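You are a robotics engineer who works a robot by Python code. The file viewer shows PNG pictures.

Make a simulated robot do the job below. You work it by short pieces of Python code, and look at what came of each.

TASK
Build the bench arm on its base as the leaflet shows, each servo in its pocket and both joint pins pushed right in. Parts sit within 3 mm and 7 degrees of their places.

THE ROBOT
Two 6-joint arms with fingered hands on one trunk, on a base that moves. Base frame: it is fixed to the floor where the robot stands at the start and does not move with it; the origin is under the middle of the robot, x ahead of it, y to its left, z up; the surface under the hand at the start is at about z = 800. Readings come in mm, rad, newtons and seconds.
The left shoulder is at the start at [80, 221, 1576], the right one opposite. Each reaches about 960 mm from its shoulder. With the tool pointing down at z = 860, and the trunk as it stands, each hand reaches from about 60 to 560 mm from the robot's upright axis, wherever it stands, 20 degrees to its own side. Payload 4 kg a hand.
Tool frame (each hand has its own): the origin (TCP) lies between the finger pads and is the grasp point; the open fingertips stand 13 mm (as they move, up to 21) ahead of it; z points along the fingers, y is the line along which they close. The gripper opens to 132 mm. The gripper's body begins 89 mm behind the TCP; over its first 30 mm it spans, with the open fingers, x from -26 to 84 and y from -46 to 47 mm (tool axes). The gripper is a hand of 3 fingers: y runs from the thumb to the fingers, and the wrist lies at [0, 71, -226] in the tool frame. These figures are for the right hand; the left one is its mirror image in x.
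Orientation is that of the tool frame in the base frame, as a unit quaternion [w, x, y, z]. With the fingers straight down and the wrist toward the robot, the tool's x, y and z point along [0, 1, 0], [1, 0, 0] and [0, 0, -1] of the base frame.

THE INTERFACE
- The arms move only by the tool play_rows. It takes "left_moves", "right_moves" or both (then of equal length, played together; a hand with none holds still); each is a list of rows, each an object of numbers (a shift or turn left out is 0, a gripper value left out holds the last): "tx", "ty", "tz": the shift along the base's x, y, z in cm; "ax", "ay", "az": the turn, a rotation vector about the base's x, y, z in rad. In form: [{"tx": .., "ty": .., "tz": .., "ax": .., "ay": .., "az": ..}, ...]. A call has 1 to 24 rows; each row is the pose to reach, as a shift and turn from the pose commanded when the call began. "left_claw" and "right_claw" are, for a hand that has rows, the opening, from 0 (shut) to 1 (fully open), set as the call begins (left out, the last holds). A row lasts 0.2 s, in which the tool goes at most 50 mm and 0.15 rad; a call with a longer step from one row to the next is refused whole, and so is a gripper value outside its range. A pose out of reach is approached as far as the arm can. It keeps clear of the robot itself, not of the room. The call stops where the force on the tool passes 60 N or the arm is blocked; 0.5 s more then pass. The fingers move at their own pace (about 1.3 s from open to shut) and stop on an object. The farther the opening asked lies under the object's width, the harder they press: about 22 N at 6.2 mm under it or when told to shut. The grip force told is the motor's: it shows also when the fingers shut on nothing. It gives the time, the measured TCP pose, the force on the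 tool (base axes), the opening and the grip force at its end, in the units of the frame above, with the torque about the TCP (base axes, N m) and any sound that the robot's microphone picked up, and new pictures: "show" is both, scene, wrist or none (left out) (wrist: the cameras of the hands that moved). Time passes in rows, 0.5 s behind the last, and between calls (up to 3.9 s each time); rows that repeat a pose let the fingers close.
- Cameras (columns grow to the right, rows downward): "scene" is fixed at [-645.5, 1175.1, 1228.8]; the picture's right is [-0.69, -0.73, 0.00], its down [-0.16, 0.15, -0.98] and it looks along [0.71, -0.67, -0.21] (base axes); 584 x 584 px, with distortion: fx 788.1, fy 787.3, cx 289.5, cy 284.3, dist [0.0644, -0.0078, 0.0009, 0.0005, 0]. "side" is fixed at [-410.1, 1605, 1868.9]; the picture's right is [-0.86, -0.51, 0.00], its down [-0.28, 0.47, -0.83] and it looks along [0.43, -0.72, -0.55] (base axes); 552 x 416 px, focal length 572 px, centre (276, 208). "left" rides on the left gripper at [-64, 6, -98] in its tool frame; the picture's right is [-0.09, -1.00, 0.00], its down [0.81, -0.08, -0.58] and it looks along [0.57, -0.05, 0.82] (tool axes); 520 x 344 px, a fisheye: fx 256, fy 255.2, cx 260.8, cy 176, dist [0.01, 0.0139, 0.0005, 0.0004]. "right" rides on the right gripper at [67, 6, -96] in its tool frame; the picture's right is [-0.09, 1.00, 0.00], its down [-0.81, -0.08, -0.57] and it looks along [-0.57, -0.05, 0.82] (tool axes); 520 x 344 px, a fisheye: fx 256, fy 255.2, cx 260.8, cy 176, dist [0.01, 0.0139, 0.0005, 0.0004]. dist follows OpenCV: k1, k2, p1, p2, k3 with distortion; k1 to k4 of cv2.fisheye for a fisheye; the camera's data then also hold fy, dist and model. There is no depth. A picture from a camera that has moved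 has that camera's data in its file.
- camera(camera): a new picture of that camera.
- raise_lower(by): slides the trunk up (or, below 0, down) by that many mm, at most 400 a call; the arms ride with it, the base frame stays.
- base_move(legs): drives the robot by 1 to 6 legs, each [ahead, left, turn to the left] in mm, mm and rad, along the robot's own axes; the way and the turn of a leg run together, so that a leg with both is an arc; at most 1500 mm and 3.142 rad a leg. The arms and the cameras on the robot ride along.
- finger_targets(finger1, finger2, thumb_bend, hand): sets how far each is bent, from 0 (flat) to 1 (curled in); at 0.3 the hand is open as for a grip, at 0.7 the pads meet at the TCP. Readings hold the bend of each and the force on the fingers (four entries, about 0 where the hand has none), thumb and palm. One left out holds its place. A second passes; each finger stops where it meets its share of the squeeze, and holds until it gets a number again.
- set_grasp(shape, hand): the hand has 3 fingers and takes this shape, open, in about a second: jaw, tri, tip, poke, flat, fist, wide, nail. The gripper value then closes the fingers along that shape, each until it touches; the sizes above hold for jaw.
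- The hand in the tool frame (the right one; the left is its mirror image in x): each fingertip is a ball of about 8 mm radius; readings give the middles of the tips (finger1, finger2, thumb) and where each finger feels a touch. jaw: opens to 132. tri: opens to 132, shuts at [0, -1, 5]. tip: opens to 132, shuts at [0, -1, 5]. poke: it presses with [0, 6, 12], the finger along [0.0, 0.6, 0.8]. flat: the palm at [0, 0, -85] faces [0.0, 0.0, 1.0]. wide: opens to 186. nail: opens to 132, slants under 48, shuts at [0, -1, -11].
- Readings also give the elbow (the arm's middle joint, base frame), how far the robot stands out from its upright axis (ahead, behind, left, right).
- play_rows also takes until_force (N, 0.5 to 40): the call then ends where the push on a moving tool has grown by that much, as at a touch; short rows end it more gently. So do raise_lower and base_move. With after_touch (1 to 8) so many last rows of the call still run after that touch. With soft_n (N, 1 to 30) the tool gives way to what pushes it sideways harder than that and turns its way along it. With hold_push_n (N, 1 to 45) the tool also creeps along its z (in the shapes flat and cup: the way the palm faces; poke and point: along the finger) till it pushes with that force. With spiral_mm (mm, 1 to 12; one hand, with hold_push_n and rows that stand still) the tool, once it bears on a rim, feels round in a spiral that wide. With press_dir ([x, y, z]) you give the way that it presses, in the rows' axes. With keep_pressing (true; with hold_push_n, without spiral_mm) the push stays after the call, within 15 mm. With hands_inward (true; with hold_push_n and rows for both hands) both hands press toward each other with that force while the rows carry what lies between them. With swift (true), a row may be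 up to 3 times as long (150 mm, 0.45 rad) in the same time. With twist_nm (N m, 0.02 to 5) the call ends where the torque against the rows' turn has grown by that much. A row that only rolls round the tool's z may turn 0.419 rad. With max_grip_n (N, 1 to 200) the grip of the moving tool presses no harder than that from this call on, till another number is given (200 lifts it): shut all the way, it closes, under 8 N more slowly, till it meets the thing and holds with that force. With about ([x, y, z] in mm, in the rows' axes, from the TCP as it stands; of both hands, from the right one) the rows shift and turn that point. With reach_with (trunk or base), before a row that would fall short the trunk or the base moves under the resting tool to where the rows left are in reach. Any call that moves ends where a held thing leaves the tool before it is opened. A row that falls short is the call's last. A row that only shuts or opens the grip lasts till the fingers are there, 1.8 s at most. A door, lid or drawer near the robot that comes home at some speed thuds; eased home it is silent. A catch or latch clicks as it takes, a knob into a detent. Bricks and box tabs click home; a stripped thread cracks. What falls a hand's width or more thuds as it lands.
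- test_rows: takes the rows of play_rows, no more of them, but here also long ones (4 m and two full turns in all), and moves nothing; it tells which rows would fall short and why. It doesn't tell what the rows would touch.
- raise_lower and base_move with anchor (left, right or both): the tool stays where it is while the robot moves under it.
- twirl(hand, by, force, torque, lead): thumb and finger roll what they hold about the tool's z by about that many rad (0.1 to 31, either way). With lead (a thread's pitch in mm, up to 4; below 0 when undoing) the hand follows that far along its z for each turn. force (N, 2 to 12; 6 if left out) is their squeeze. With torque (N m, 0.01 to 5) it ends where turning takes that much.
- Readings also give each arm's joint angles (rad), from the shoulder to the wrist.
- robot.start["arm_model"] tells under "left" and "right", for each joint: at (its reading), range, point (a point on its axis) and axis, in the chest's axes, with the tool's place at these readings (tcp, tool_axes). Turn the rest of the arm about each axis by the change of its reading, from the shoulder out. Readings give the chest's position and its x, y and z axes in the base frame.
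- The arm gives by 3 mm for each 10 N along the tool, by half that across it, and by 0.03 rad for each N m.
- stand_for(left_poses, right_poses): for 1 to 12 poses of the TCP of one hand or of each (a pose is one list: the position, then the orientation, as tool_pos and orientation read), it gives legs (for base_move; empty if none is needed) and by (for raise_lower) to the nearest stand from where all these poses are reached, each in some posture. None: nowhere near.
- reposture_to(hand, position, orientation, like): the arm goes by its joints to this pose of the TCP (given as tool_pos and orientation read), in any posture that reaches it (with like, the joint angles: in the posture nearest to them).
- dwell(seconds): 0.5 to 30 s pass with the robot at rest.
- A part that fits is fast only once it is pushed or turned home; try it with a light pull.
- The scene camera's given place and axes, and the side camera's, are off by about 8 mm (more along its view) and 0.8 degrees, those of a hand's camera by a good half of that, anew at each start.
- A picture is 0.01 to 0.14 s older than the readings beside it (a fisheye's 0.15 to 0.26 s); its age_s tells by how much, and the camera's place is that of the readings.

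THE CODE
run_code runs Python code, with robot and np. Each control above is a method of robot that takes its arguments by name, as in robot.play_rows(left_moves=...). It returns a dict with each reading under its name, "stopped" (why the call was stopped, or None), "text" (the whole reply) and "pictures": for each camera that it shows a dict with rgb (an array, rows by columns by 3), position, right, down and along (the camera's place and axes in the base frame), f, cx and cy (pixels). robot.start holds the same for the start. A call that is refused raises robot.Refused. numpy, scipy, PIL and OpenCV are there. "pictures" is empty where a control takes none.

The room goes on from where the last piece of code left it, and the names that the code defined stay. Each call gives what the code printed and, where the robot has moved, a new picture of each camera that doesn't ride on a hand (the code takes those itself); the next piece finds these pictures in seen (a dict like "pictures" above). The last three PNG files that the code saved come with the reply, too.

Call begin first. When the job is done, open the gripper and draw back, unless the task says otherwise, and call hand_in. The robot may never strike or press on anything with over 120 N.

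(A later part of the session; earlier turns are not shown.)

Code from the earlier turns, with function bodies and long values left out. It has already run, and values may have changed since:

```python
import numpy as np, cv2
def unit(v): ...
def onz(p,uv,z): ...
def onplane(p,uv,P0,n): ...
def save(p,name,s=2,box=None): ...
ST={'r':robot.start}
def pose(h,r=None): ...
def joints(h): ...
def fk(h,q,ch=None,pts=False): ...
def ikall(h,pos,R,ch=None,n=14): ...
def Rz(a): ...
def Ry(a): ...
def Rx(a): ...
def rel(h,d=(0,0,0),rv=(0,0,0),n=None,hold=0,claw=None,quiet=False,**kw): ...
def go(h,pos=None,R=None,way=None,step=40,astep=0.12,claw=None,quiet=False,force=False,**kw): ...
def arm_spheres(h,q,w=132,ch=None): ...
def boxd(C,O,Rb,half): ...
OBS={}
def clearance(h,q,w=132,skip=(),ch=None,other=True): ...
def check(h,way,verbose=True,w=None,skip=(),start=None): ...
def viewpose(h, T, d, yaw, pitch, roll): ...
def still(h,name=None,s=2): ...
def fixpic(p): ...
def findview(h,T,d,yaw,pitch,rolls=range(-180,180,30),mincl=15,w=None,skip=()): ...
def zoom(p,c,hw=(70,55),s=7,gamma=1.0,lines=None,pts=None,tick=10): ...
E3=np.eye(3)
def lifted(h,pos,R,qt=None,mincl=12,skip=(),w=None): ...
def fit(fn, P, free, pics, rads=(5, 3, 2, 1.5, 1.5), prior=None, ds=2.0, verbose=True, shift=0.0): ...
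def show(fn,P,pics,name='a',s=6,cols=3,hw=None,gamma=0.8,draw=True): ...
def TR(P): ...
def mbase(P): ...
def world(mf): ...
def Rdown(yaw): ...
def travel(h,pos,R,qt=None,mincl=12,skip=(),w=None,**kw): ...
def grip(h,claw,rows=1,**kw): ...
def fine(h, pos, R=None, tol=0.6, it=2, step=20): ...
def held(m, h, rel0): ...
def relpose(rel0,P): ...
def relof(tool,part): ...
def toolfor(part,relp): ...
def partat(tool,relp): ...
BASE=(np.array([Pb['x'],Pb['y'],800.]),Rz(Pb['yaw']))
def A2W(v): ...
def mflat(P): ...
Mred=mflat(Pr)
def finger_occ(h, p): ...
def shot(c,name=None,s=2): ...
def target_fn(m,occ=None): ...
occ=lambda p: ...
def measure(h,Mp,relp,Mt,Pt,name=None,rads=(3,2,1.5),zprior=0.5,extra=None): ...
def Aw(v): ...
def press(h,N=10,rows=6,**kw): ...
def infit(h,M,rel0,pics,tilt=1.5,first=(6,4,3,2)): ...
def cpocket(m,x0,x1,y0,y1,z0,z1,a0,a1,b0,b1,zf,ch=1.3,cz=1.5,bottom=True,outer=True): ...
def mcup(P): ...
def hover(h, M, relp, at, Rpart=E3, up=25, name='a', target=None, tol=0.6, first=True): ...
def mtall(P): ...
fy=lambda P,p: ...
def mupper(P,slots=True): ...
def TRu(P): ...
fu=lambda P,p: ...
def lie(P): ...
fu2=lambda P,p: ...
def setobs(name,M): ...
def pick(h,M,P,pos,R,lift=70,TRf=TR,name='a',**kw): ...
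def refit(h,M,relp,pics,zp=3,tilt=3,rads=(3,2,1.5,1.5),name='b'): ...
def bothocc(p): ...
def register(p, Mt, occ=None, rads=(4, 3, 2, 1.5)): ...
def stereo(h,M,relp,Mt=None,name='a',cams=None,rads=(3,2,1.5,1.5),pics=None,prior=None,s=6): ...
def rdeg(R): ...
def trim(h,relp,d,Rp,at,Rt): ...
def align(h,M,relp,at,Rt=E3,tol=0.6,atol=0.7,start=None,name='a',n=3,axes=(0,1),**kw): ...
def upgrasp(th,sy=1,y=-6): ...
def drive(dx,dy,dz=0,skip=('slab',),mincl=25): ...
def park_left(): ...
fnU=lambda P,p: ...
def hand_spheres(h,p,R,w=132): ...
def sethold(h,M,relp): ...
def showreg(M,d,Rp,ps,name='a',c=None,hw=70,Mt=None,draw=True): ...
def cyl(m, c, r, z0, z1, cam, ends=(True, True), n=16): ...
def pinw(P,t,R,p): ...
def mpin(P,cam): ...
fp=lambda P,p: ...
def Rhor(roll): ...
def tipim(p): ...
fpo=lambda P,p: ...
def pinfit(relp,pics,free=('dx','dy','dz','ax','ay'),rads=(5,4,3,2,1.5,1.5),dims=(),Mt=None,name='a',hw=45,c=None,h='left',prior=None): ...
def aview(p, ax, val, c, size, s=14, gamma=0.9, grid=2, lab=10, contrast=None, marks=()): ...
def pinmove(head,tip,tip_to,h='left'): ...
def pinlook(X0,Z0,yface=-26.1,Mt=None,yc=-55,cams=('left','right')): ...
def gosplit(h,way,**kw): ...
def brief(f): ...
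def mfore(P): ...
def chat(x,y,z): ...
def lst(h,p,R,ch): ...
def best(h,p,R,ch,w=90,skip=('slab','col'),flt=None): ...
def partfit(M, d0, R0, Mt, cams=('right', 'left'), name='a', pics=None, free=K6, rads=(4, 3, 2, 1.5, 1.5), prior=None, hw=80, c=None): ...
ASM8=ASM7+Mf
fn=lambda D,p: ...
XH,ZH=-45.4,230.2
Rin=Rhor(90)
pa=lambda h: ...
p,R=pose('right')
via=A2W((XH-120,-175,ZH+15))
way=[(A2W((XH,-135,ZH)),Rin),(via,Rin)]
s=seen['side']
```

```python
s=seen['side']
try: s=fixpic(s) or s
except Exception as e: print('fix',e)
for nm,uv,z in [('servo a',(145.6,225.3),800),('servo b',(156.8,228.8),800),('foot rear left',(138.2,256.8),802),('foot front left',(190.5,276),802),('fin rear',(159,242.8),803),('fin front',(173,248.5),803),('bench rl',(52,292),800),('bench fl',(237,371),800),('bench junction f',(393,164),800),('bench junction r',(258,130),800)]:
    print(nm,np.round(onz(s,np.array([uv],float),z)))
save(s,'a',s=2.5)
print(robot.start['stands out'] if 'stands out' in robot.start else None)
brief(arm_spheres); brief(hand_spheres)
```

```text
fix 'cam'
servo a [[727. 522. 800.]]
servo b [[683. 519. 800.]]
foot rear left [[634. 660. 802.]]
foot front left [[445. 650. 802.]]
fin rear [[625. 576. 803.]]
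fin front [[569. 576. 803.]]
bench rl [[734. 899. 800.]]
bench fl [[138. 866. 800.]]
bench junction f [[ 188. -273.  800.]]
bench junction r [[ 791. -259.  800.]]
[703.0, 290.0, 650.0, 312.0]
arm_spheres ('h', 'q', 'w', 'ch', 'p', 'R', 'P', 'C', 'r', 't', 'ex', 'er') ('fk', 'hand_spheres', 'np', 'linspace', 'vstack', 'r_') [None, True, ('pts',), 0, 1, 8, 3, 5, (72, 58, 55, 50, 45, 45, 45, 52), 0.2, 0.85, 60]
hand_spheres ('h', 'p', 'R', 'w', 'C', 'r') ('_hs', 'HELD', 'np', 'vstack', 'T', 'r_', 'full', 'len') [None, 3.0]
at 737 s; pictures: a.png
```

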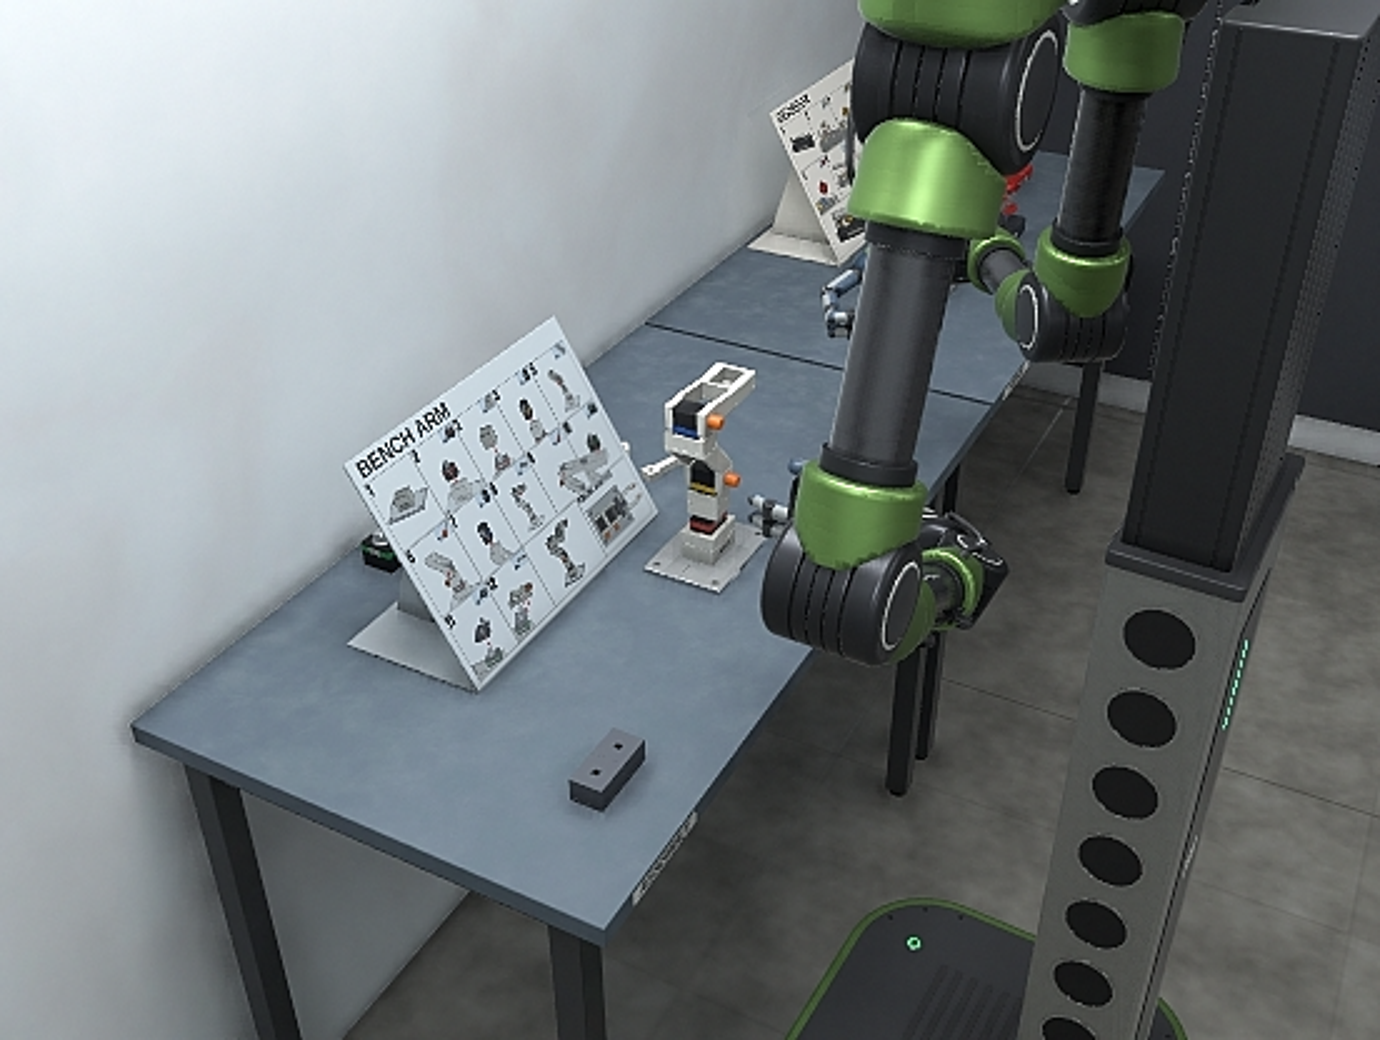

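```python
Rl=Rz(2.5)
OBS['foot']=(np.array([543,447,803.]),Rl,np.array([100,217,4.]))
OBS['fins']=(np.array([590,452,915.]),Rl,np.array([45,135,115.]))
def chath(x,y,z,hd): return (np.array([x,y,z],float),Rz(hd))
def baseok(x,y,hd,m=25):
    R=Rz(hd)[:2,:2]
    for leg in [(165,835),(705,865),(215,-245)]:
        v=np.abs(R.T@(np.array(leg)-[x,y]))-[300,280]
        if np.linalg.norm(np.maximum(v,0))<30+m: return False
    cs=[np.array([x,y])+R@np.array([a*300,b*280]) for a in(1,-1) for b in (1,-1)]
    if max(c[0]+0.05*c[1] for c in cs)>770-m: return False
    col=np.array([x,y])+R@np.array([-125,0])
    if col[0]>140-130 and col[1]<890+130: return False
    return True
G=np.array([704,512,835.])
import itertools,time
t0=time.time(); res=[]
stands=[(x,y,hd) for (x,y,hd) in [(130,480,0),(60,480,0),(130,300,0),(130,100,0),(-170,800,0),(100,1200,-45),(0,1250,-45),(200,1200,-90),(300,1200,-90),(400,1200,-90),(0,1200,-90),(-170,900,0),(-170,1000,0),(130,1200,0),(300,1200,0),(400,1200,0)] if baseok(x,y,hd)]
print(stands)
oris={'A+':Rdown(94),'A-':Rdown(-86)}
for tl in (15,):
    oris[f'A+t{tl}']=Rx(-tl)@Rdown(94); oris[f'A-t{tl}']=Rx(-tl)@Rdown(-86)
for tl in (30,50):
    oris[f'B-{tl}']=Rx(-tl)@Rdown(184)
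print({k:np.round(v[:,2],2).tolist() for k,v in oris.items()})
for (x,y,hd) in stands:
  for z in (1571,1420):
    ch=chath(x,y,z,hd)
    for h in ('left','right'):
        sh=ch[0]+ch[1]@np.array([80,221 if h=='left' else -221,0])
        for k,R in oris.items():
            w=G+R@np.array([0,71,-226.])
            if np.linalg.norm(w-sh)>760: continue
            for q,m in ikall(h,G,R,ch,n=5):
                c=clearance(h,q,45 if k[0]=='A' else 60,skip=('slab','col','green','table','foot'),ch=ch,other=False)
                kk=min(c,key=c.get)
                res.append((round(c[kk],1),kk,round(m,2),h,k,(x,y,z,hd),np.round(q,2).tolist()))
res.sort(key=lambda r:-r[0])
print(time.time()-t0)
for r in res[:30]: print(r)
```

```text
[(130, 480, 0), (60, 480, 0), (130, 300, 0), (130, 100, 0), (0, 1250, -45), (200, 1200, -90), (300, 1200, -90), (0, 1200, -90), (130, 1200, 0), (300, 1200, 0)]
{'A+': [0.0, 0.0, -1.0], 'A-': [0.0, 0.0, -1.0], 'A+t15': [0.0, -0.26, -0.97], 'A-t15': [0.0, -0.26, -0.97], 'B-30': [0.0, -0.5, -0.87], 'B-50': [0.0, -0.77, -0.64]}
26.17758011817932
(1.9, 'wall', 1.02, 'left', 'B-50', (200, 1200, 1420, -90), [0.45, 0.34, 0.0, 1.05, -0.72, -0.53, -1.16])
(1.9, 'wall', 0.44, 'left', 'B-50', (200, 1200, 1420, -90), [0.45, 0.34, 0.0, 1.05, 2.43, 0.53, 1.98])
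(1.9, 'wall', 1.18, 'left', 'B-50', (300, 1200, 1420, -90), [0.25, 0.23, 0.0, 1.21, -0.84, -0.7, -0.98])
(1.9, 'wall', 0.56, 'left', 'B-50', (300, 1200, 1420, -90), [0.25, 0.23, 0.0, 1.21, 2.31, 0.7, 2.17])
(1.9, 'wall', 1.01, 'right', 'B-50', (300, 1200, 1420, 0), [0.86, 0.04, 0.0, 1.46, 0.25, -0.5, 1.73])
(-3.6, 'leaf', 0.59, 'right', 'B-50', (300, 1200, 1571, 0), [0.86, 0.29, 0.0, 0.62, 2.26, -0.15, -0.32])
(-6.0, 'leaf', 0.65, 'right', 'B-50', (130, 1200, 1420, 0), [0.61, 0.44, 0.0, 0.9, -0.29, -0.34, 2.35])
(-6.1, 'leaf', 0.01, 'right', 'B-50', (130, 1200, 1420, 0), [0.61, 0.44, 0.0, 0.9, 2.86, 0.34, -0.79])
(-18.2, 'fins', 0.4, 'left', 'A-t15', (60, 480, 1420, 0), [-0.33, 0.71, 0.0, 0.7, -0.39, -1.61, -1.15])
(-18.2, 'fins', 0.11, 'left', 'A-t15', (60, 480, 1420, 0), [-0.33, 0.71, 0.0, 0.7, 2.75, 1.61, 1.99])
(-18.2, 'fins', 0.52, 'left', 'A-t15', (130, 300, 1571, 0), [-0.03, 0.52, 0.0, 0.56, -0.47, -1.19, -1.27])
(-18.2, 'fins', 0.19, 'left', 'A-t15', (130, 300, 1571, 0), [-0.03, 0.52, 0.0, 0.56, 2.67, 1.19, 1.87])
(-18.5, 'fins', 0.5, 'right', 'A+t15', (300, 1200, 1571, 0), [0.81, 0.46, 0.0, 0.53, -1.31, -0.58, -1.45])
(-18.5, 'fins', 0.5, 'right', 'A+t15', (300, 1200, 1571, 0), [0.81, 0.46, 0.0, 0.53, 1.83, 0.58, 1.69])
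(-18.5, 'fins', 0.46, 'right', 'A+t15', (300, 1200, 1420, 0), [0.81, 0.24, 0.0, 1.36, 2.4, 0.92, 0.94])
(-19.1, 'leaf', 0.5, 'right', 'A+t15', (130, 1200, 1420, 0), [0.6, 0.74, 0.0, 0.53, -1.02, -0.87, -1.72])
(-19.1, 'leaf', 0.5, 'right', 'A+t15', (130, 1200, 1420, 0), [0.6, 0.74, 0.0, 0.53, 2.13, 0.87, 1.42])
(-19.7, 'fins', 0.18, 'left', 'A-', (130, 300, 1571, 0), [-0.15, 0.68, 0.0, 0.21, -0.74, -1.19, -0.96])
(-19.7, 'fins', 0.18, 'left', 'A-', (130, 300, 1571, 0), [-0.15, 0.68, 0.0, 0.21, 2.4, 1.19, 2.18])
(-19.8, 'fins', 0.97, 'left', 'B-30', (300, 1200, 1420, -90), [0.22, 0.39, 0.0, 1.13, -0.69, -1.03, -1.32])
(-19.8, 'fins', 0.18, 'right', 'A+', (300, 1200, 1571, 0), [0.89, 0.68, 0.0, 0.21, 2.19, 0.48, 1.38])
(-19.9, 'fins', 0.41, 'left', 'B-30', (300, 1200, 1420, -90), [0.22, 0.39, 0.0, 1.13, 2.45, 1.03, 1.82])
(-20.3, 'leaf', 0.23, 'right', 'A+', (130, 480, 1420, 0), [-0.58, 0.65, 0.0, 0.78, 2.53, 1.78, 2.06])
(-20.3, 'leaf', 0.23, 'right', 'A+', (130, 480, 1420, 0), [-0.58, 0.65, 0.0, 0.78, -0.61, -1.78, -1.08])
(-25.2, 'leaf', 0.16, 'right', 'A+', (300, 1200, 1420, 0), [0.89, 0.36, 0.0, 1.26, 2.7, 1.06, 0.72])
(-25.7, 'leaf', 0.58, 'left', 'B-50', (130, 480, 1420, 0), [-0.04, 0.14, 0.0, 1.33, -2.28, 0.78, 0.03])
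(-25.9, 'leaf', 0.15, 'left', 'A-', (130, 480, 1420, 0), [-0.47, 0.54, 0.0, 0.97, -0.61, -1.86, -1.1])
(-25.9, 'leaf', 0.21, 'left', 'A-t15', (130, 480, 1420, 0), [-0.37, 0.45, 0.0, 1.15, -0.39, -1.79, -1.18])
(-26.0, 'leaf', 0.15, 'left', 'A-', (130, 480, 1420, 0), [-0.47, 0.54, 0.0, 0.97, 2.53, 1.86, 2.04])
(-26.0, 'leaf', 0.11, 'left', 'A-t15', (130, 480, 1420, 0), [-0.37, 0.45, 0.0, 1.15, 2.75, 1.79, 1.96])
at 737 s; pictures: none, as the robot has not moved
```

```python
qt=np.array([1.1,-0.05,0,2.2,0.3,-1.2,2.2]); pr_=fk('right',qt); print(pr_[0])
travel('right',pr_[0],pr_[1],qt=qt,mincl=30)
qt=np.array([0.6,-0.3,0,2.2,-0.3,-1.2,-2.3]); pr_=fk('left',qt); print(pr_[0])
travel('left',pr_[0],pr_[1],qt=qt,mincl=30)
```

```text
[ 158.88 -221.74 1169.68]
right p [ 157.9 -221.2 1169.4] z [-0.01 -0.52 -0.85] y [-0.95  0.28 -0.16] F [-0.6, -1.1, 0.7] T [-0.03, 0.0, -0.01] w 0.1 gf 22.0 q [1.114, -0.049, 0.0, 2.199, 0.311, -1.208, 2.192] stop None
  >> right joints allow a turn about the tool's z of: [0.524, -1.047]
[ 239.57  852.51 1063.74]
left p [ 239.6  852.3 1063.2] z [ 0.28 -0.05 -0.96] y [-0.24 -0.97 -0.02] F [0.0, -0.7, -0.4] T [0.02, -0.01, -0.01] w 78.9 gf 0.0 q [0.595, -0.307, 0.0, 2.21, -0.302, -1.201, -2.302] stop None
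  >> left joints allow a turn about the tool's z of: [0.524, -1.047]
at 749 s; pictures: scene, side
```

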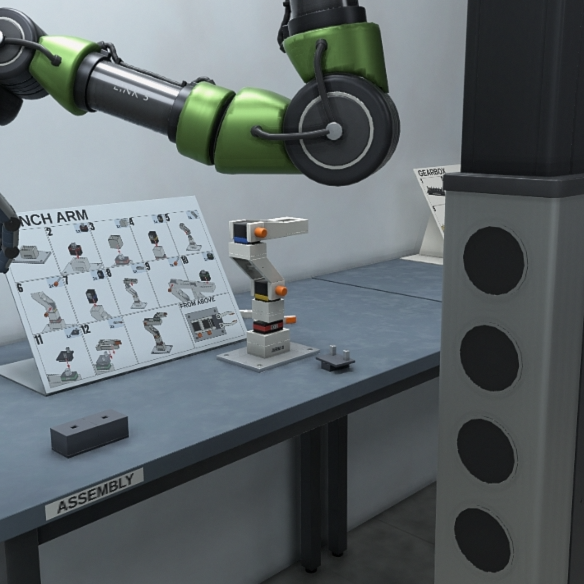

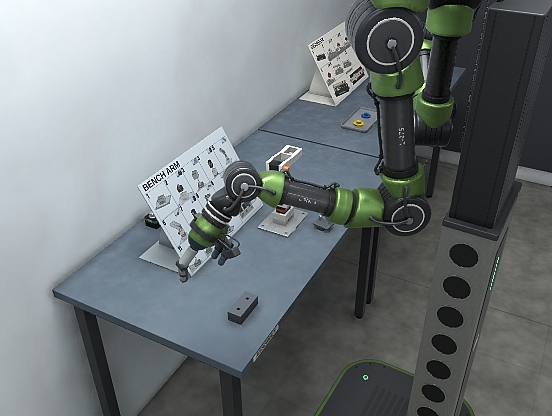

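```python
drive(200,10,0)
grip('left',1.0)
T=np.array([690,512,830.])
for yaw,pitch,d in [(-80,25,420),(-75,35,420),(-85,40,450),(-70,25,380),(-85,20,400),(-90,50,500)]:
    b=findview('left',T,d,yaw,pitch,mincl=35)
    print(yaw,pitch,d,None if b is None else (round(b[0],2),np.round(b[1][0]),np.round(b[2],2)))
```

```text
{}
[68.6, 442.2, 0.003] [77.1, 439.6, 1571.0] None [-825.0, 15.0]
left p [ 444.1  862.6 1061.4] z [ 0.27 -0.05 -0.96] y [-0.24 -0.97 -0.02] F [-0.4, -0.2, 0.0] T [0.02, 0.02, 0.03] w 78.9 gf 0.0 q [0.6, -0.314, 0.0, 2.217, -0.298, -1.199, -2.306] stop None
right p [ 364.  -211.3 1169.4] z [-0.01 -0.53 -0.85] y [-0.95  0.27 -0.16] F [1.1, -0.1, -0.5] T [-0.03, 0.02, -0.02] w 0.1 gf 21.8 q [1.121, -0.051, 0.0, 2.204, 0.316, -1.21, 2.187] stop None
left p [ 438.9  863.  1064. ] z [ 0.28 -0.05 -0.96] y [-0.24 -0.97 -0.02] F [-0.1, -0.6, 0.6] T [-0.03, -0.01, 0.0] w 132.3 gf 0.1 q [0.593, -0.307, 0.0, 2.21, -0.304, -1.201, -2.3] stop None
  tips [[-11.9, 74.4, 5.1], [11.7, 74.2, 5.7], [-0.3, -75.0, 3.6]] ff [0.0, 0.0, 0.1, 0.0, 0.1, 0.1]
  >> left joints allow a turn about the tool's z of: [0.524, -1.047]
-80 25 420 (np.float64(6.29), array([640., 780., 956.]), array([ 0.59,  0.16,  0.  ,  1.2 , -1.81,  1.06, -1.26]))
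-75 35 420 (np.float64(5.3), array([ 625.,  751., 1001.]), array([ 0.59, -0.01,  0.  ,  1.44, -1.61,  1.17, -1.75]))
-85 40 450 (np.float64(5.89), array([ 666.,  765., 1041.]), array([ 0.57,  0.16,  0.  ,  1.39, -1.73,  1.33, -1.67]))
-70 25 380 None
-85 20 400 None
-90 50 500 (np.float64(6.13), array([ 690.,  758., 1120.]), array([ 0.57,  0.34,  0.  ,  1.31, -1.66,  1.75, -2.04]))
at 751 s; pictures: scene, side
```

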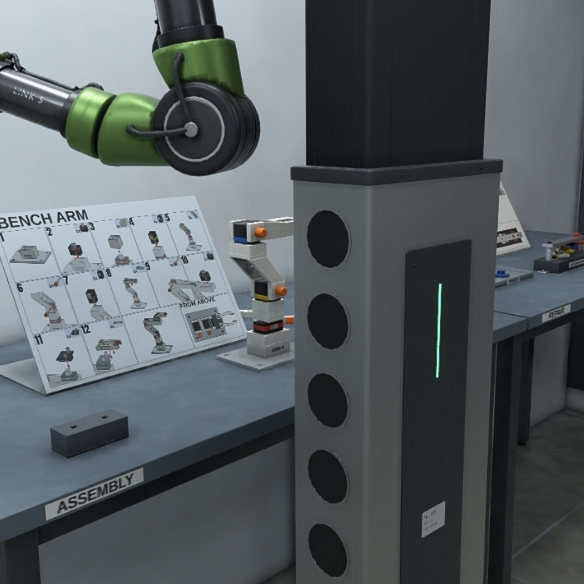

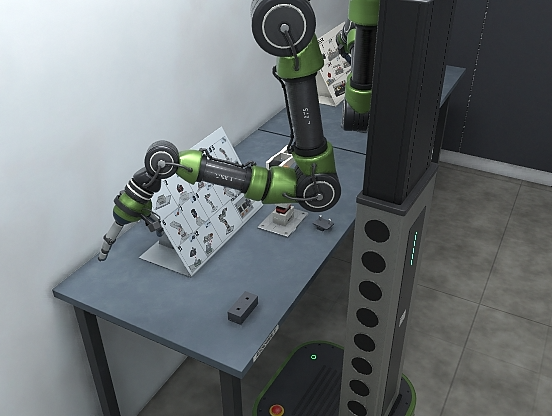

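```python
C,r=hand_spheres('left',np.zeros(3),E3,30)
print(np.c_[C,r].round(0).astype(int).tolist())
q=joints('left'); C,r=arm_spheres('left',q,30); p,R=fk('left',q)
print(np.c_[(C-p)@R,r][len(hand_spheres('left',p,R,30)[1]):].round(0).astype(int).tolist())
def Rapp(yaw,tilt,roll):
    # tool z heading yaw, tilt from straight down; roll about z (0: tool y horizontal, to the right of the heading)
    z=np.array([np.sin(np.radians(tilt))*np.cos(np.radians(yaw)),np.sin(np.radians(tilt))*np.sin(np.radians(yaw)),-np.cos(np.radians(tilt))])
    y=np.array([np.sin(np.radians(yaw)),-np.cos(np.radians(yaw)),0]); x=np.cross(y,z)
    return np.c_[x,y,z]@Rz(roll)
H=np.array([704,510,843.])
def handcl(h,p,R,w,keys=('wall','leaf','fins','foot','table')):
    C,r=hand_spheres(h,p,R,w)
    return {k:float((boxd(C,np.array(OBS[k][0],float),OBS[k][1],np.array(OBS[k][2],float))-r).min()) for k in keys}
for h in ('left','right'):
    res=[]
    for yaw in range(-100,-59,5):
        for tilt in range(30,91,10):
            for roll in range(-180,180,15):
                R=Rapp(yaw,tilt,roll); c=handcl(h,H-5*R[:,2],R,30); k=min(c,key=c.get)
                res.append((round(c[k],1),k,yaw,tilt,roll))
    res.sort(reverse=True); print(h,res[:25])
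```

```text
[[12, 23, 5, 9], [12, 30, -15, 11], [12, 36, -35, 13], [12, 36, -62, 13], [12, 35, -90, 14], [-12, 23, 5, 9], [-12, 30, -15, 11], [-12, 36, -35, 13], [-12, 36, -62, 13], [-12, 35, -90, 14], [0, -23, 4, 9], [0, -30, -15, 11], [0, -36, -35, 14], [0, -36, -62, 14], [0, -35, -90, 15], [0, 0, -120, 46], [-67, 6, -100, 24], [-50, 6, -125, 25], [0, 25, -160, 45], [0, 50, -195, 45], [0, 71, -226, 50]]
[[-236, 322, -221, 72], [-202, 286, -221, 58], [-168, 250, -222, 55], [-135, 214, -223, 50], [-101, 178, -223, 45], [-67, 142, -224, 45], [-34, 107, -225, 45], [0, 71, -226, 52], [-113, 270, -491, 60], [-138, 281, -436, 60], [-163, 291, -381, 60], [-188, 302, -326, 60], [-213, 312, -271, 60]]
left [(16.5, 'wall', -85, 50, 30), (15.0, 'table', -85, 60, 30), (14.1, 'table', -85, 60, 15), (13.5, 'table', -85, 60, 0), (12.8, 'wall', -90, 60, -30), (12.8, 'wall', -90, 60, -45), (12.0, 'wall', -80, 60, 45), (11.9, 'wall', -90, 50, 15), (11.7, 'foot', -90, 70, -45), (11.6, 'wall', -80, 50, 45), (11.4, 'wall', -90, 60, 15), (11.0, 'wall', -90, 60, -15), (10.5, 'wall', -90, 50, 0), (10.3, 'fins', -80, 60, 15), (10.2, 'fins', -80, 60, 30), (10.0, 'wall', -90, 60, 0), (9.6, 'leaf', -85, 60, -15), (8.7, 'table', -75, 70, 60), (8.6, 'fins', -90, 70, -60), (8.5, 'leaf', -90, 50, -45), (8.2, 'foot', -85, 70, -45), (7.8, 'fins', -85, 60, -45), (7.7, 'leaf', -85, 50, 15), (7.5, 'fins', -75, 60, 60), (7.3, 'wall', -75, 70, 135)]
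right [(16.6, 'wall', -85, 80, -15), (16.6, 'wall', -85, 70, -15), (16.3, 'wall', -85, 70, 15), (16.1, 'wall', -85, 60, 15), (15.3, 'wall', -85, 80, 0), (15.3, 'wall', -85, 80, -30), (15.2, 'wall', -85, 70, 0), (15.1, 'wall', -85, 60, 0), (15.0, 'table', -85, 80, 15), (14.7, 'wall', -85, 70, -30), (12.2, 'fins', -90, 70, 30), (11.9, 'wall', -90, 50, 15), (11.5, 'fins', -90, 60, 30), (11.4, 'wall', -90, 60, 15), (11.3, 'fins', -80, 70, 0), (11.1, 'fins', -80, 80, 0), (11.0, 'wall', -90, 70, 15), (11.0, 'wall', -90, 60, -15), (10.8, 'wall', -90, 80, 15), (10.8, 'wall', -90, 70, -15), (10.7, 'fins', -90, 50, 30), (10.6, 'wall', -90, 80, -15), (10.5, 'wall', -90, 50, 0), (10.3, 'fins', -80, 60, 15), (10.1, 'fins', -80, 70, -30)]
at 751 s; pictures: none, as the robot has not moved
```

```python
def views(h,T,d,yaw,pitch,mincl=30,flt=lambda q:q[5]<-0.3,w=None,ch=None,rolls=range(-180,180,30),skip=()):
    out=[]; q0=joints(h); w=ST['r'][h+'_gripper_width'] if w is None else w
    for roll in rolls:
        pr=viewpose(h,T,d,yaw,pitch,roll)
        for q,m in ikall(h,pr[0],pr[1],ch,n=4):
            if m<0.1 or not flt(q): continue
            c=clearance(h,q,w,skip=skip,ch=ch); k=min(c,key=c.get)
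            if c[k]>=mincl: out.append((float(np.abs(q-q0).sum()),roll,pr,q,k,c[k]))
    out.sort(key=lambda o:o[0]); return out
for yaw,pitch,d in [(-75,35,420),(-80,40,450),(-70,45,450),(-80,55,520),(-65,30,450)]:
    o=views('left',T,d,yaw,pitch)
    print(yaw,pitch,d,[(round(x[0],1),x[1],np.round(x[2][0]).tolist(),np.round(x[3],2).tolist(),x[4],round(x[5])) for x in o[:2]])
```

```text
-75 35 420 [(6.6, 60, [625.0, 751.0, 1001.0], [0.59, -0.01, 0.0, 1.44, 1.53, -1.17, 1.39], 'leaf', 54), (7.1, 30, [624.0, 750.0, 1001.0], [0.47, -0.02, 0.0, 1.62, 1.02, -0.92, 2.19], 'wall', 57)]
-80 40 450 [(6.6, 60, [644.0, 762.0, 1041.0], [0.58, 0.06, 0.0, 1.52, 1.4, -1.26, 1.51], 'wall', 63), (7.0, 30, [644.0, 762.0, 1042.0], [0.45, 0.06, 0.0, 1.67, 0.91, -1.05, 2.24], 'wall', 38)]
-70 45 450 [(2.5, -30, [608.0, 730.0, 1065.0], [0.22, 0.26, 0.0, 1.65, -0.03, -1.55, -2.67], 'leaf', 33), (2.9, -60, [610.0, 730.0, 1065.0], [0.26, 0.44, 0.0, 1.34, -0.05, -1.81, -2.35], 'leaf', 31)]
-80 55 520 [(6.4, 60, [648.0, 740.0, 1157.0], [0.43, 0.05, 0.0, 1.96, 1.02, -1.3, 1.88], 'wall', 59), (6.6, 90, [650.0, 740.0, 1157.0], [0.56, 0.12, 0.0, 1.76, 1.39, -1.6, 1.31], 'wall', 89)]
-65 30 450 [(2.4, -30, [567.0, 770.0, 996.0], [0.47, 0.14, 0.0, 1.56, 0.27, -1.35, -2.79], 'leaf', 54), (2.8, -60, [569.0, 770.0, 997.0], [0.48, 0.35, 0.0, 1.22, 0.21, -1.61, -2.47], 'leaf', 43)]
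at 751 s; pictures: none, as the robot has not moved
```

```python
def goview(h,o,mincl=25,name=None):
    pr=o[2]
    way=lifted(h,pr[0],pr[1],qt=o[3],mincl=mincl)
    if not way: print('no way'); return None
    gosplit(h,way)
    return still(h,name)
o=views('left',T,450,-65,30)[0]
GS=[goview('left',o,name='a')]
```

```text
left p [568.2 768.2 994.5] z [-0.07 -0.55 -0.83] y [-0.75 -0.52  0.41] F [0.2, 0.0, 0.0] T [0.03, 0.01, 0.01] w 132.3 gf 0.0 q [0.466, 0.129, 0.0, 1.576, 0.274, -1.346, -2.787] stop None
  >> left joints allow a turn about the tool's z of: [0.175, -1.396]
at 754 s; pictures: scene, side, a.png
```

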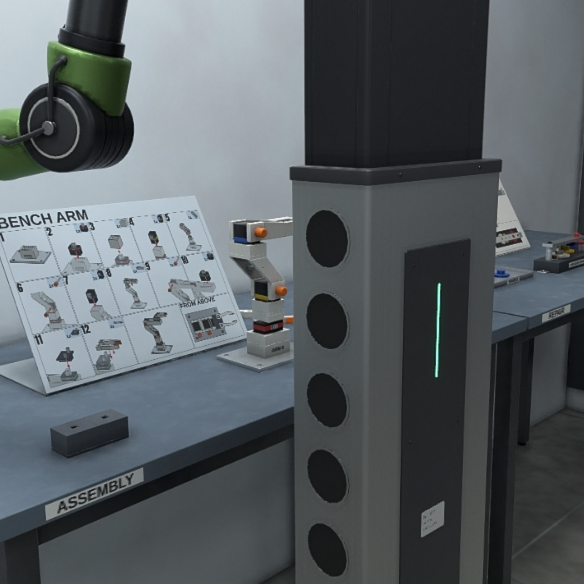

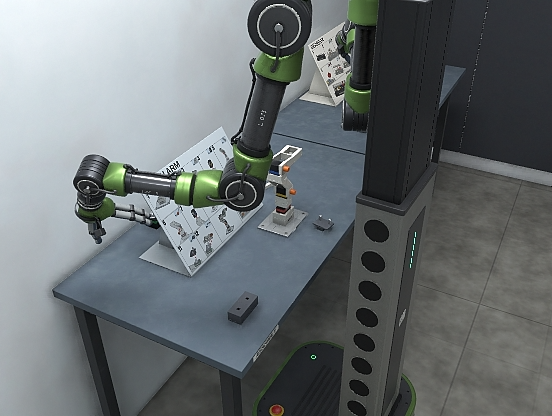

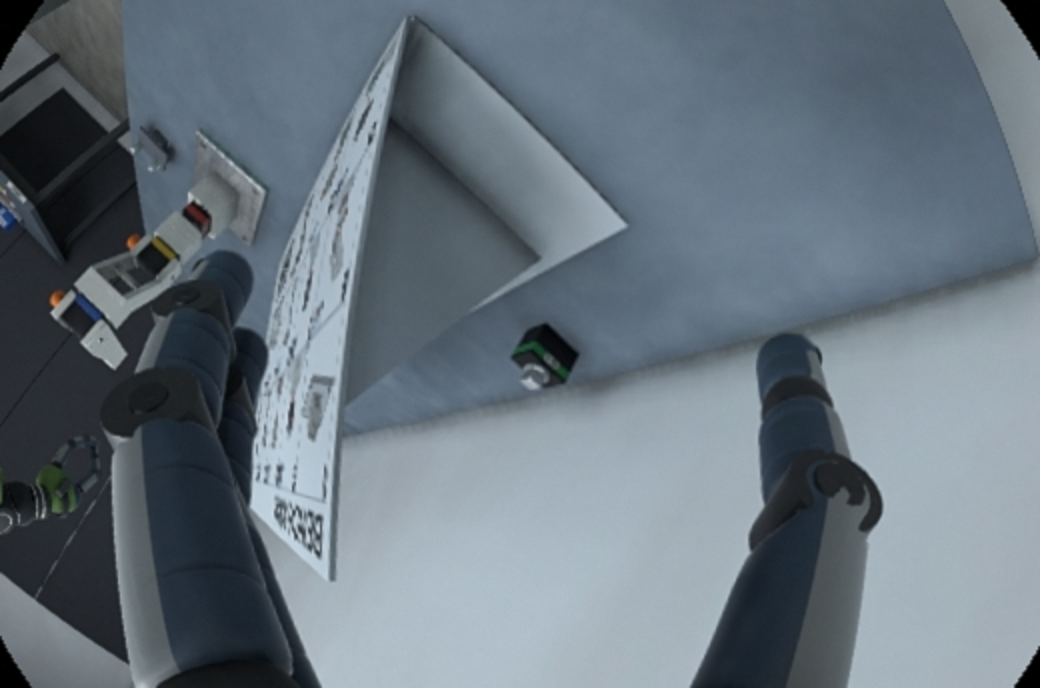

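```python
p=GS[0]
for nm,uv in [('rear corner',(1037,262)),('rear e',(900,300)),('rear e',(650,370)),('rear e',(450,413)),('foot rl',(627,227)),('fin',(540,259))]:
    print(nm,np.round(onz(p,np.array([uv],float)/2,800),1))
oo=views('left',T,400,-80,28,mincl=32)
print([(round(x[0],1),x[1],np.round(x[2][0]).tolist(),np.round(x[3],2).tolist(),x[4],round(x[5])) for x in oo])
```

```text
rear corner [[755.6 895.6 800. ]]
rear e [[758.3 805.8 800. ]]
rear e [[771.7 585.9 800. ]]
rear e [[781.5 211.4 800. ]]
foot rl [[640.  665.3 800. ]]
fin [[632.9 580.6 800. ]]
[(6.2, 60, [645.0, 757.0, 960.0], [0.61, 0.18, 0.0, 1.02, 1.67, -1.32, 1.2], 'slab', 39), (6.4, 30, [645.0, 756.0, 961.0], [0.52, 0.12, 0.0, 1.3, 1.27, -0.99, 1.94], 'wall', 38)]
at 754 s; pictures: none, as the robot has not moved
```

```python
GS.append(goview('left',oo[0],name='a',mincl=25))
```

```text
path not clear {'wall': 9}
no way
at 754 s; pictures: none, as the robot has not moved
```

```python
LIM=np.array(robot.start['arm_model']['left']['range']); LIMR=np.array(robot.start['arm_model']['right']['range'])
print(LIM)
def qok(h,q,mincl,w,skip,s6=-1,q6min=0.35,cls=None):
    L=LIM if h=='left' else LIMR; I=[0,1,3,4,5,6]
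    if (q[I]<L[I,0]+0.08).any() or (q[I]>L[I,1]-0.08).any() or s6*q[5]<q6min or q[3]<0.35: return False
    c=clearance(h,q,w,skip=skip)
    return all(v>=(cls or {}).get(k,mincl) for k,v in c.items())
def segok(h,a,b,ok,ds=0.04):
    n=int(np.ceil(np.abs(b-a).max()/ds))
    order=sorted(range(1,n+1),key=lambda i:-(i&-i))
    return all(ok(a+(b-a)*i/n) for i in order)
def rrt(h,qt,mincl=25,w=None,skip=(),cls=None,q0=None,tmax=40,seed=0,q6min=0.35):
    rng=np.random.default_rng(seed); q0=joints(h) if q0 is None else q0; q0=np.array(q0,float); qt=np.array(qt,float)
    w=ST['r'][h+'_gripper_width'] if w is None else w
    ok=lambda q: qok(h,q,mincl,w,skip,np.sign(q0[5]),q6min,cls)
    if not ok(qt): print('goal not ok',{k:round(v) for k,v in clearance(h,qt,w,skip=skip).items() if v<mincl+10}); return None
    if not ok(q0): print('start not ok',{k:round(v) for k,v in clearance(h,q0,w,skip=skip).items() if v<mincl+10})
    if segok(h,q0,qt,ok): return [q0,qt]
    lo=np.minimum(q0,qt)-0.7; hi=np.maximum(q0,qt)+0.7; lo[2]=hi[2]=0
    A=[[q0],[-1]]; B=[[qt],[-1]]; t0=time.time(); sw=False; W=np.array([2,2,1,1.5,1,1,0.5]); path=None
    def ext(T,q,step=0.35):
        i=int(np.argmin(np.linalg.norm((np.array(T[0])-q)*W,axis=1))); a=T[0][i]; d=q-a; m=np.abs(d).max()
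        b=q if m<=step else a+d*step/m
        if segok(h,a,b,ok): T[0].append(b); T[1].append(i); return (2 if m<=step else 1)
        return 0
    while time.time()-t0<tmax and path is None:
        q=rng.uniform(lo,hi)
        if ext(A,q):
            while True:
                e=ext(B,A[0][-1])
                if e!=1: break
            if e==2:
                def tr(T):
                    i=len(T[0])-1; o=[]
                    while i>=0: o.append(T[0][i]); i=T[1][i]
                    return o
                path=tr(A)[::-1]+tr(B)[1:]
                if sw: path=path[::-1]
        A,B=B,A; sw=not sw
    if path is None: print('rrt failed'); return None
    for it in range(60):
        if len(path)<3: break
        i,j=sorted(rng.choice(len(path),2,replace=False))
        if j-i>1 and segok(h,path[i],path[j],ok): path=path[:i+1]+path[j:]
    return path
def qway(h,path,ds=0.06):
    way=[]
    for a,b in zip(path[:-1],path[1:]):
        n=max(1,int(np.ceil(np.abs(b-a).max()/ds)))
        way+=[fk(h,a+(b-a)*i/n) for i in range(1,n+1)]
    return way
def goq(h,qt,**kw):
    path=rrt(h,qt,**kw)
    if path is None: raise RuntimeError('no path')
    print('path',[np.round(fk(h,q)[0]).tolist() for q in path])
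    for a,b in zip(path[:-1],path[1:]):
        gosplit(h,qway(h,[a,b]))
        e=np.abs(joints(h)-b).max()
        if e>0.12: raise RuntimeError(f'off path {e:.2f} {joints(h)} {b}')
OBS['wall']=(np.array([846,0,1000.]),OBS['wall'][1],(50,2000,1000))
t0=time.time(); path=rrt('left',oo[0][3],mincl=30); print(time.time()-t0)
print([ (np.round(fk('left',q)[0]).tolist(),np.round(q,2).tolist()) for q in path]); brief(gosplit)
```

```text
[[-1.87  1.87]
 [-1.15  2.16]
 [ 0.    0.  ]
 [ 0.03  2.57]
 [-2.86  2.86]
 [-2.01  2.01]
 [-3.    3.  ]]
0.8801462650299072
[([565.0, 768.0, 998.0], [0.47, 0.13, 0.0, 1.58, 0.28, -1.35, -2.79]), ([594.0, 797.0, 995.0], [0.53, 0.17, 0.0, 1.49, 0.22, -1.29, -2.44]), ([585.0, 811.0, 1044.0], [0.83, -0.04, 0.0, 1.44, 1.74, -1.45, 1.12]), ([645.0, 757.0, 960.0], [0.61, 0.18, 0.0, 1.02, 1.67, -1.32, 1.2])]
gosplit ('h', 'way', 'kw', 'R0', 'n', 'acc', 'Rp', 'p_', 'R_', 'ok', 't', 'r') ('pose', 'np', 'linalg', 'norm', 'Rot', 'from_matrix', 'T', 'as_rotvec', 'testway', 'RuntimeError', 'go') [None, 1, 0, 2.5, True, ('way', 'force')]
at 754 s; pictures: none, as the robot has not moved
```

```python
goq('left',oo[0][3],mincl=30)
GS=[GS[0],still('left','a')]
```

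```text
path [[565.0, 768.0, 998.0], [594.0, 797.0, 995.0], [585.0, 811.0, 1044.0], [645.0, 757.0, 960.0]]
left p [593.2 797.9 994.2] z [ 0.13 -0.61 -0.78] y [-0.49 -0.72  0.49] F [0.1, -0.5, 0.5] T [0.0, 0.0, 0.0] w 132.3 gf 0.0 q [0.531, 0.164, 0.0, 1.511, 0.223, -1.309, -2.443] stop None
  >> left joints allow a turn about the tool's z of: [0.349, -1.396]
left p [ 664.4  841.1 1077.9] z [ 0.99 -0.09 -0.1 ] y [0.14 0.74 0.65] F [-0.1, 0.2, 0.7] T [0.0, 0.03, 0.02] w 132.3 gf 0.0 q [0.691, 0.044, 0.0, 1.491, 1.045, -1.386, -0.464] stop None
  >> left joints allow a turn about the tool's z of: [2.094, -2.793]
left p [ 585.5  810.8 1045. ] z [ 0.79 -0.34 -0.51] y [-0.34  0.46 -0.82] F [0.4, 0.3, -0.4] T [-0.03, -0.04, -0.04] w 132.3 gf 0.1 q [0.829, -0.051, 0.0, 1.456, 1.738, -1.45, 1.129] stop None
  >> left joints allow a turn about the tool's z of: [4.363, -1.396]
left p [645.6 754.6 960.5] z [ 0.59 -0.49 -0.65] y [-0.51  0.4  -0.76] F [0.4, 0.4, -0.2] T [0.02, 0.01, 0.01] w 132.3 gf 0.1 q [0.613, 0.161, 0.0, 1.052, 1.665, -1.314, 1.216] stop None
  >> left joints allow a turn about the tool's z of: [4.712, -1.222]
at 773 s; pictures: scene, side, a.png
```

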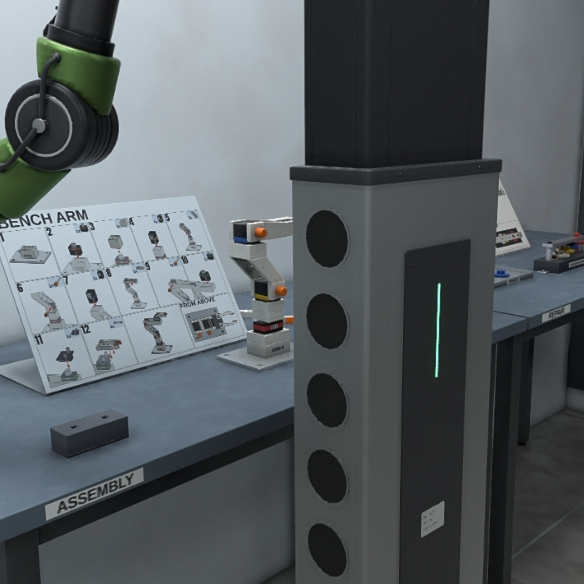

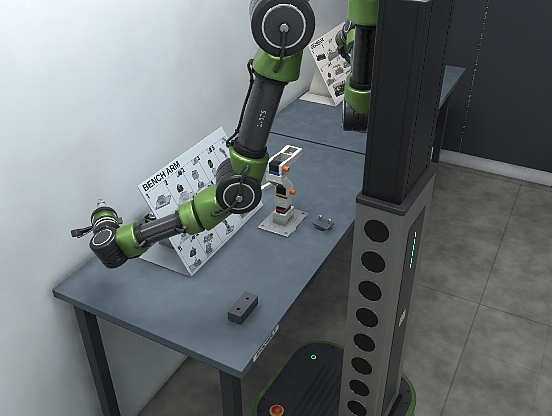

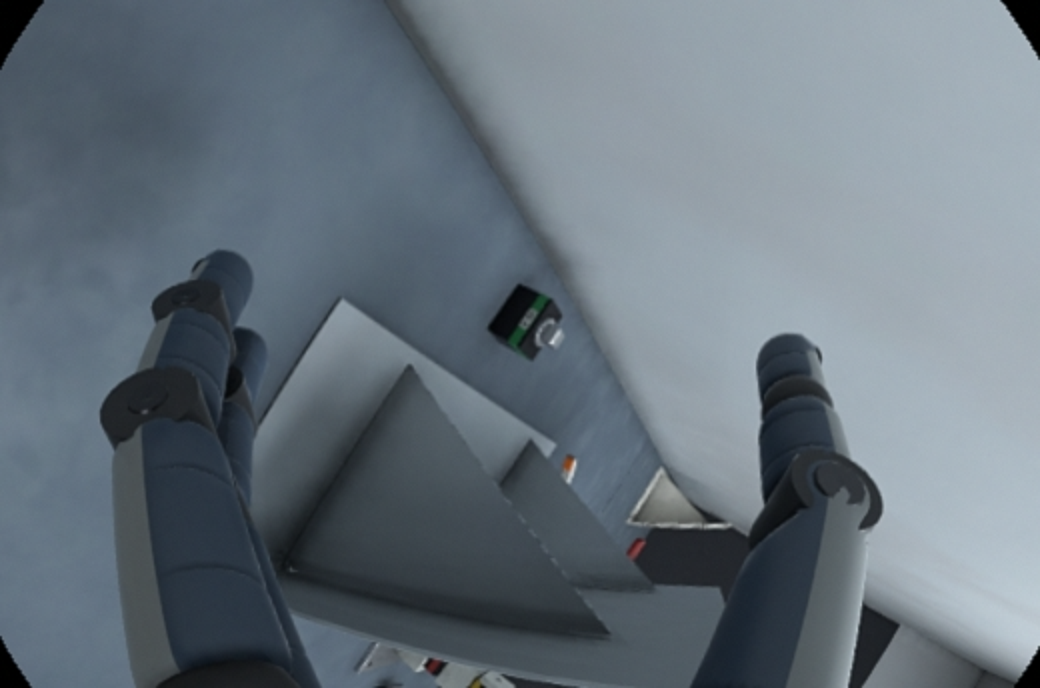

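```python
p=GS[1]
for nm,uv,z in [('rear e',(385,0),800),('rear e',(470,135),800),('rear e',(560,280),800),('rear e',(645,435),800),('foot rl',(342,297),802),('fin1 rear',(411,364),802),('fin2 rear',(531,439),802),('foot rr',(558,446),802),('fin1 front',(287,570),802)]:
    print(nm,np.round(onz(p,np.array([uv],float)/2,z),1))
n=Rl@np.array([0,1,0.])
a=onz(p,np.array([[411,364]])/2,802)[0]; b=onz(p,np.array([[531,439]])/2,802)[0]
print('apex1',onplane(p,np.array([[610,637]])/2,a,n)); print('apex2',onplane(p,np.array([[655,592]])/2,b,n))
Pg=dict(x=708,y=512,z=800,yaw=4,rx=0,ry=0)
fg=lambda P,p: Mred.moved(*TR(P))
Pg=fit(fg,Pg,('x','y','yaw'),GS,rads=(6,4,3,2,1.5),shift=1.0)
show(fg,Pg,GS,'a',cols=2,s=14,hw=(28,28))
```

```text
rear e [[759.4 769.2 800. ]]
rear e [[762.2 667.  800. ]]
rear e [[771.2 474.9 800. ]]
rear e [[ 792.2 -199.3  800. ]]
foot rl [[639.2 667.1 802. ]]
fin1 rear [[632.4 580.4 802. ]]
fin2 rear [[642.1 325.5 802. ]]
foot rr [[655.8 235.8 802. ]]
fin1 front [[450.9 565.4 802. ]]
apex1 [[ 569.74  577.71 1007.12]]
apex2 [[ 579.69  322.82 1007.61]]
x=712.37(1.3) y=511.77(1.6) yaw=1.23(0.8) | n 451 med 0.21
at 773 s; pictures: a.png
```

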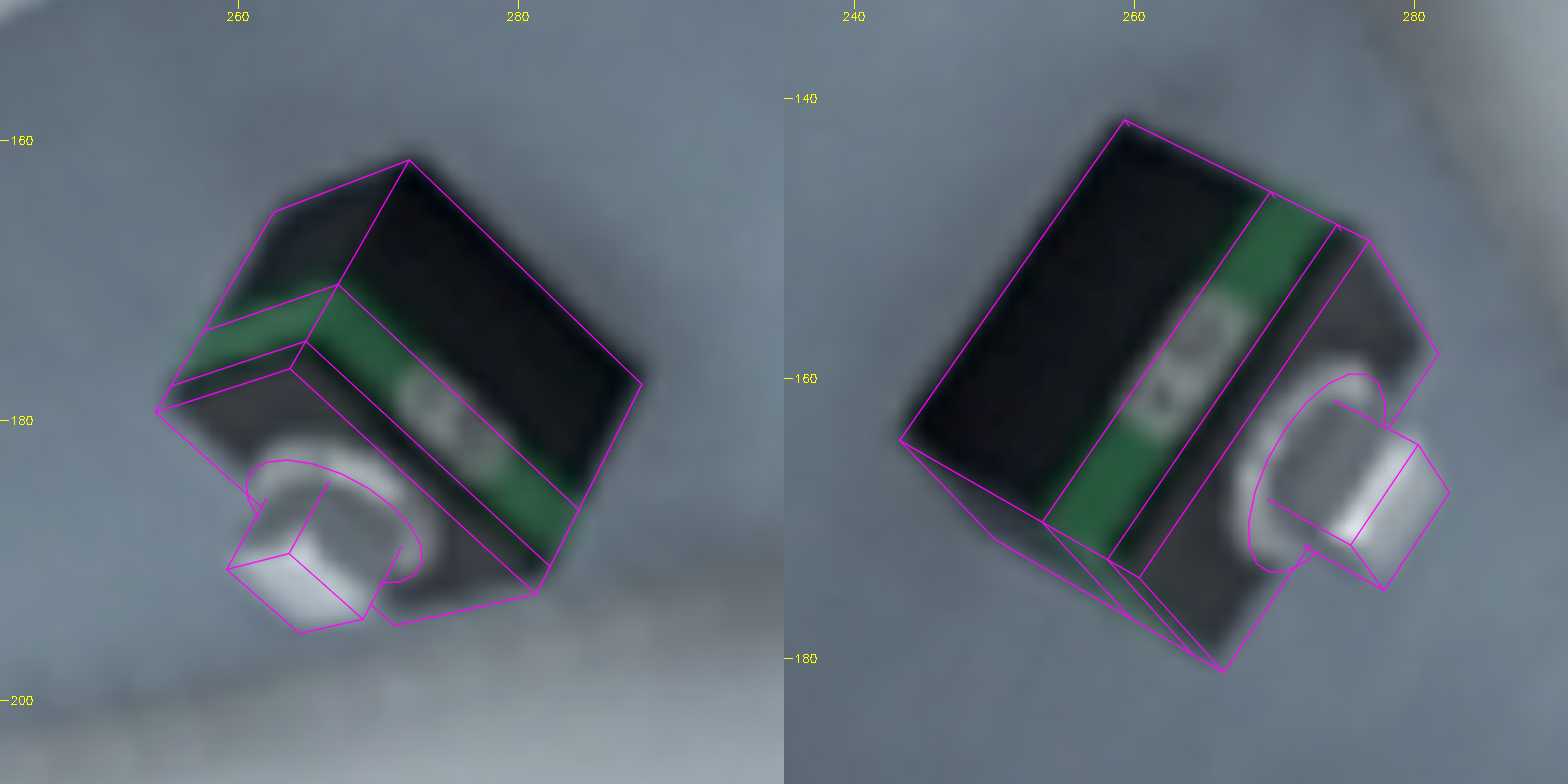

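```python
s=seen['side']
for uv in [(345,1020),(470,893)]: print('wall foot',onz(s,np.array([uv])/2.5,0).round())
def finbox(y):
    a=np.array([632.4+(580-y)*0.038,y,802]); b=a+np.array([-62.6,-2.7,205]); u=unit(b-a); yv=Rl[:,1]; n=unit(np.cross(yv,u)); n=n if n[0]>0 else -n
    Rb=np.c_[n,np.cross(u,n),u]; return ((a+b)/2-n*30,Rb,np.array([30,4,108.]))
OBS['fins']=finbox(580); OBS['fin2']=finbox(325)
OBS['foot']=(np.array([550,448,801.]),Rz(2.3),np.array([98,217,2.]))
OBS['wall']=(np.array([840.,0,1000]),Rz(2.3),(50,2000,1000))
OBS['green']=(np.array([Pg['x'],Pg['y'],825]),Rz(Pg['yaw']),np.array([23,15,25]))
tg=np.array([Pg['x'],Pg['y'],800.])
keys=('wall','leaf','fins','fin2','foot','table')
for nm,Hc,w,yaws,rolls in [('horn',tg+[0,0,44],28,range(-110,-49,5),range(-180,180,15)),('long',tg+[0,0,22],57,range(-95,-80,3),(-8,0,8,172,180,188))]:
  for h in ('left','right'):
    res=[]
    for yaw in yaws:
        for tilt in range(10,91,10):
            for roll in rolls:
                R=Rapp(yaw,tilt,roll); c=handcl(h,Hc-5*R[:,2],R,w,keys); k=min(c,key=c.get)
                res.append((round(c[k],1),k,yaw,tilt,roll))
    res.sort(reverse=True); print(nm,h,res[:14])
for h in ('left','right'):
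    res=[]
    for hd in (91,-89):
        for ty in range(-20,21,5):
            for tx in range(0,31,5):
                R=Rx(-tx)@Ry(ty)@Rdown(hd); c=handcl(h,tg+[0,0,25]-5*R[:,2],R,44,keys); k=min(c,key=c.get)
                res.append((round(c[k],1),k,hd,ty,tx))
    res.sort(reverse=True); print('short',h,res[:10])
```

```text
wall foot [[776. 661.   0.]]
wall foot [[768. 359.   0.]]
horn left [(28.7, 'table', -50, 20, -75), (28.7, 'table', -55, 20, -75), (28.7, 'table', -60, 20, -75), (27.5, 'wall', -65, 20, -75), (24.9, 'table', -60, 30, -90), (24.9, 'table', -65, 30, -90), (24.4, 'leaf', -55, 30, -90), (24.0, 'wall', -70, 20, -75), (23.8, 'wall', -55, 40, 165), (23.5, 'table', -55, 40, -120), (23.4, 'wall', -70, 30, -90), (23.3, 'wall', -50, 30, -105), (23.1, 'wall', -55, 40, -180), (22.8, 'wall', -55, 40, -135)]
horn right [(24.0, 'wall', -70, 20, 105), (23.5, 'table', -55, 40, -120), (23.1, 'wall', -55, 40, -180), (22.8, 'wall', -55, 40, -135), (22.7, 'wall', -55, 10, 120), (22.0, 'wall', -50, 10, 135), (22.0, 'fins', -65, 60, -135), (21.9, 'wall', -55, 40, -165), (21.7, 'fins', -60, 50, -135), (21.7, 'fins', -60, 50, -150), (21.7, 'fins', -60, 50, -165), (21.7, 'fins', -60, 50, -180), (21.4, 'wall', -50, 30, -180), (21.2, 'fins', -50, 40, -135)]
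long left [(0.9, 'wall', -83, 50, -8), (0.1, 'wall', -83, 50, 0), (0.0, 'table', -83, 50, 8), (-0.3, 'wall', -83, 40, 8), (-1.1, 'wall', -86, 50, -8), (-1.2, 'wall', -86, 40, -8), (-1.3, 'wall', -86, 50, 8), (-1.5, 'wall', -86, 40, 8), (-1.6, 'wall', -86, 50, 0), (-1.8, 'wall', -86, 40, 0), (-2.1, 'leaf', -83, 40, 0), (-2.4, 'wall', -89, 30, 8), (-2.6, 'wall', -89, 40, 8), (-2.7, 'wall', -89, 50, 8)]
long right [(1.3, 'wall', -83, 70, -8), (1.1, 'wall', -83, 60, -8), (0.9, 'wall', -83, 50, -8), (0.7, 'wall', -83, 70, 0), (0.4, 'wall', -83, 60, 0), (0.1, 'wall', -83, 50, 0), (0.0, 'table', -83, 50, 8), (-0.3, 'wall', -83, 40, 8), (-0.9, 'wall', -86, 70, -8), (-1.0, 'wall', -86, 60, -8), (-1.1, 'wall', -86, 50, -8), (-1.2, 'wall', -86, 40, -8), (-1.3, 'wall', -86, 50, 8), (-1.4, 'wall', -86, 70, 0)]
short left [(15.0, 'table', -89, -5, 0), (14.3, 'table', -89, -5, 5), (11.7, 'table', -89, -5, 10), (11.3, 'leaf', -89, -10, 10), (10.5, 'leaf', -89, -10, 5), (10.2, 'leaf', -89, -10, 0), (9.2, 'table', -89, -5, 15), (9.1, 'table', -89, -10, 15), (8.6, 'wall', -89, 0, 0), (7.8, 'wall', -89, 0, 5)]
short right [(14.9, 'table', 91, -5, 0), (13.8, 'leaf', 91, -10, 0), (12.3, 'table', 91, -5, 5), (11.2, 'table', 91, -10, 5), (9.8, 'table', 91, -5, 10), (8.7, 'table', 91, -10, 10), (7.2, 'table', 91, -5, 15), (6.2, 'table', 91, -10, 15), (5.4, 'wall', 91, 0, 0), (5.2, 'table', 91, -15, 15)]
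at 773 s; pictures: none, as the robot has not moved
```

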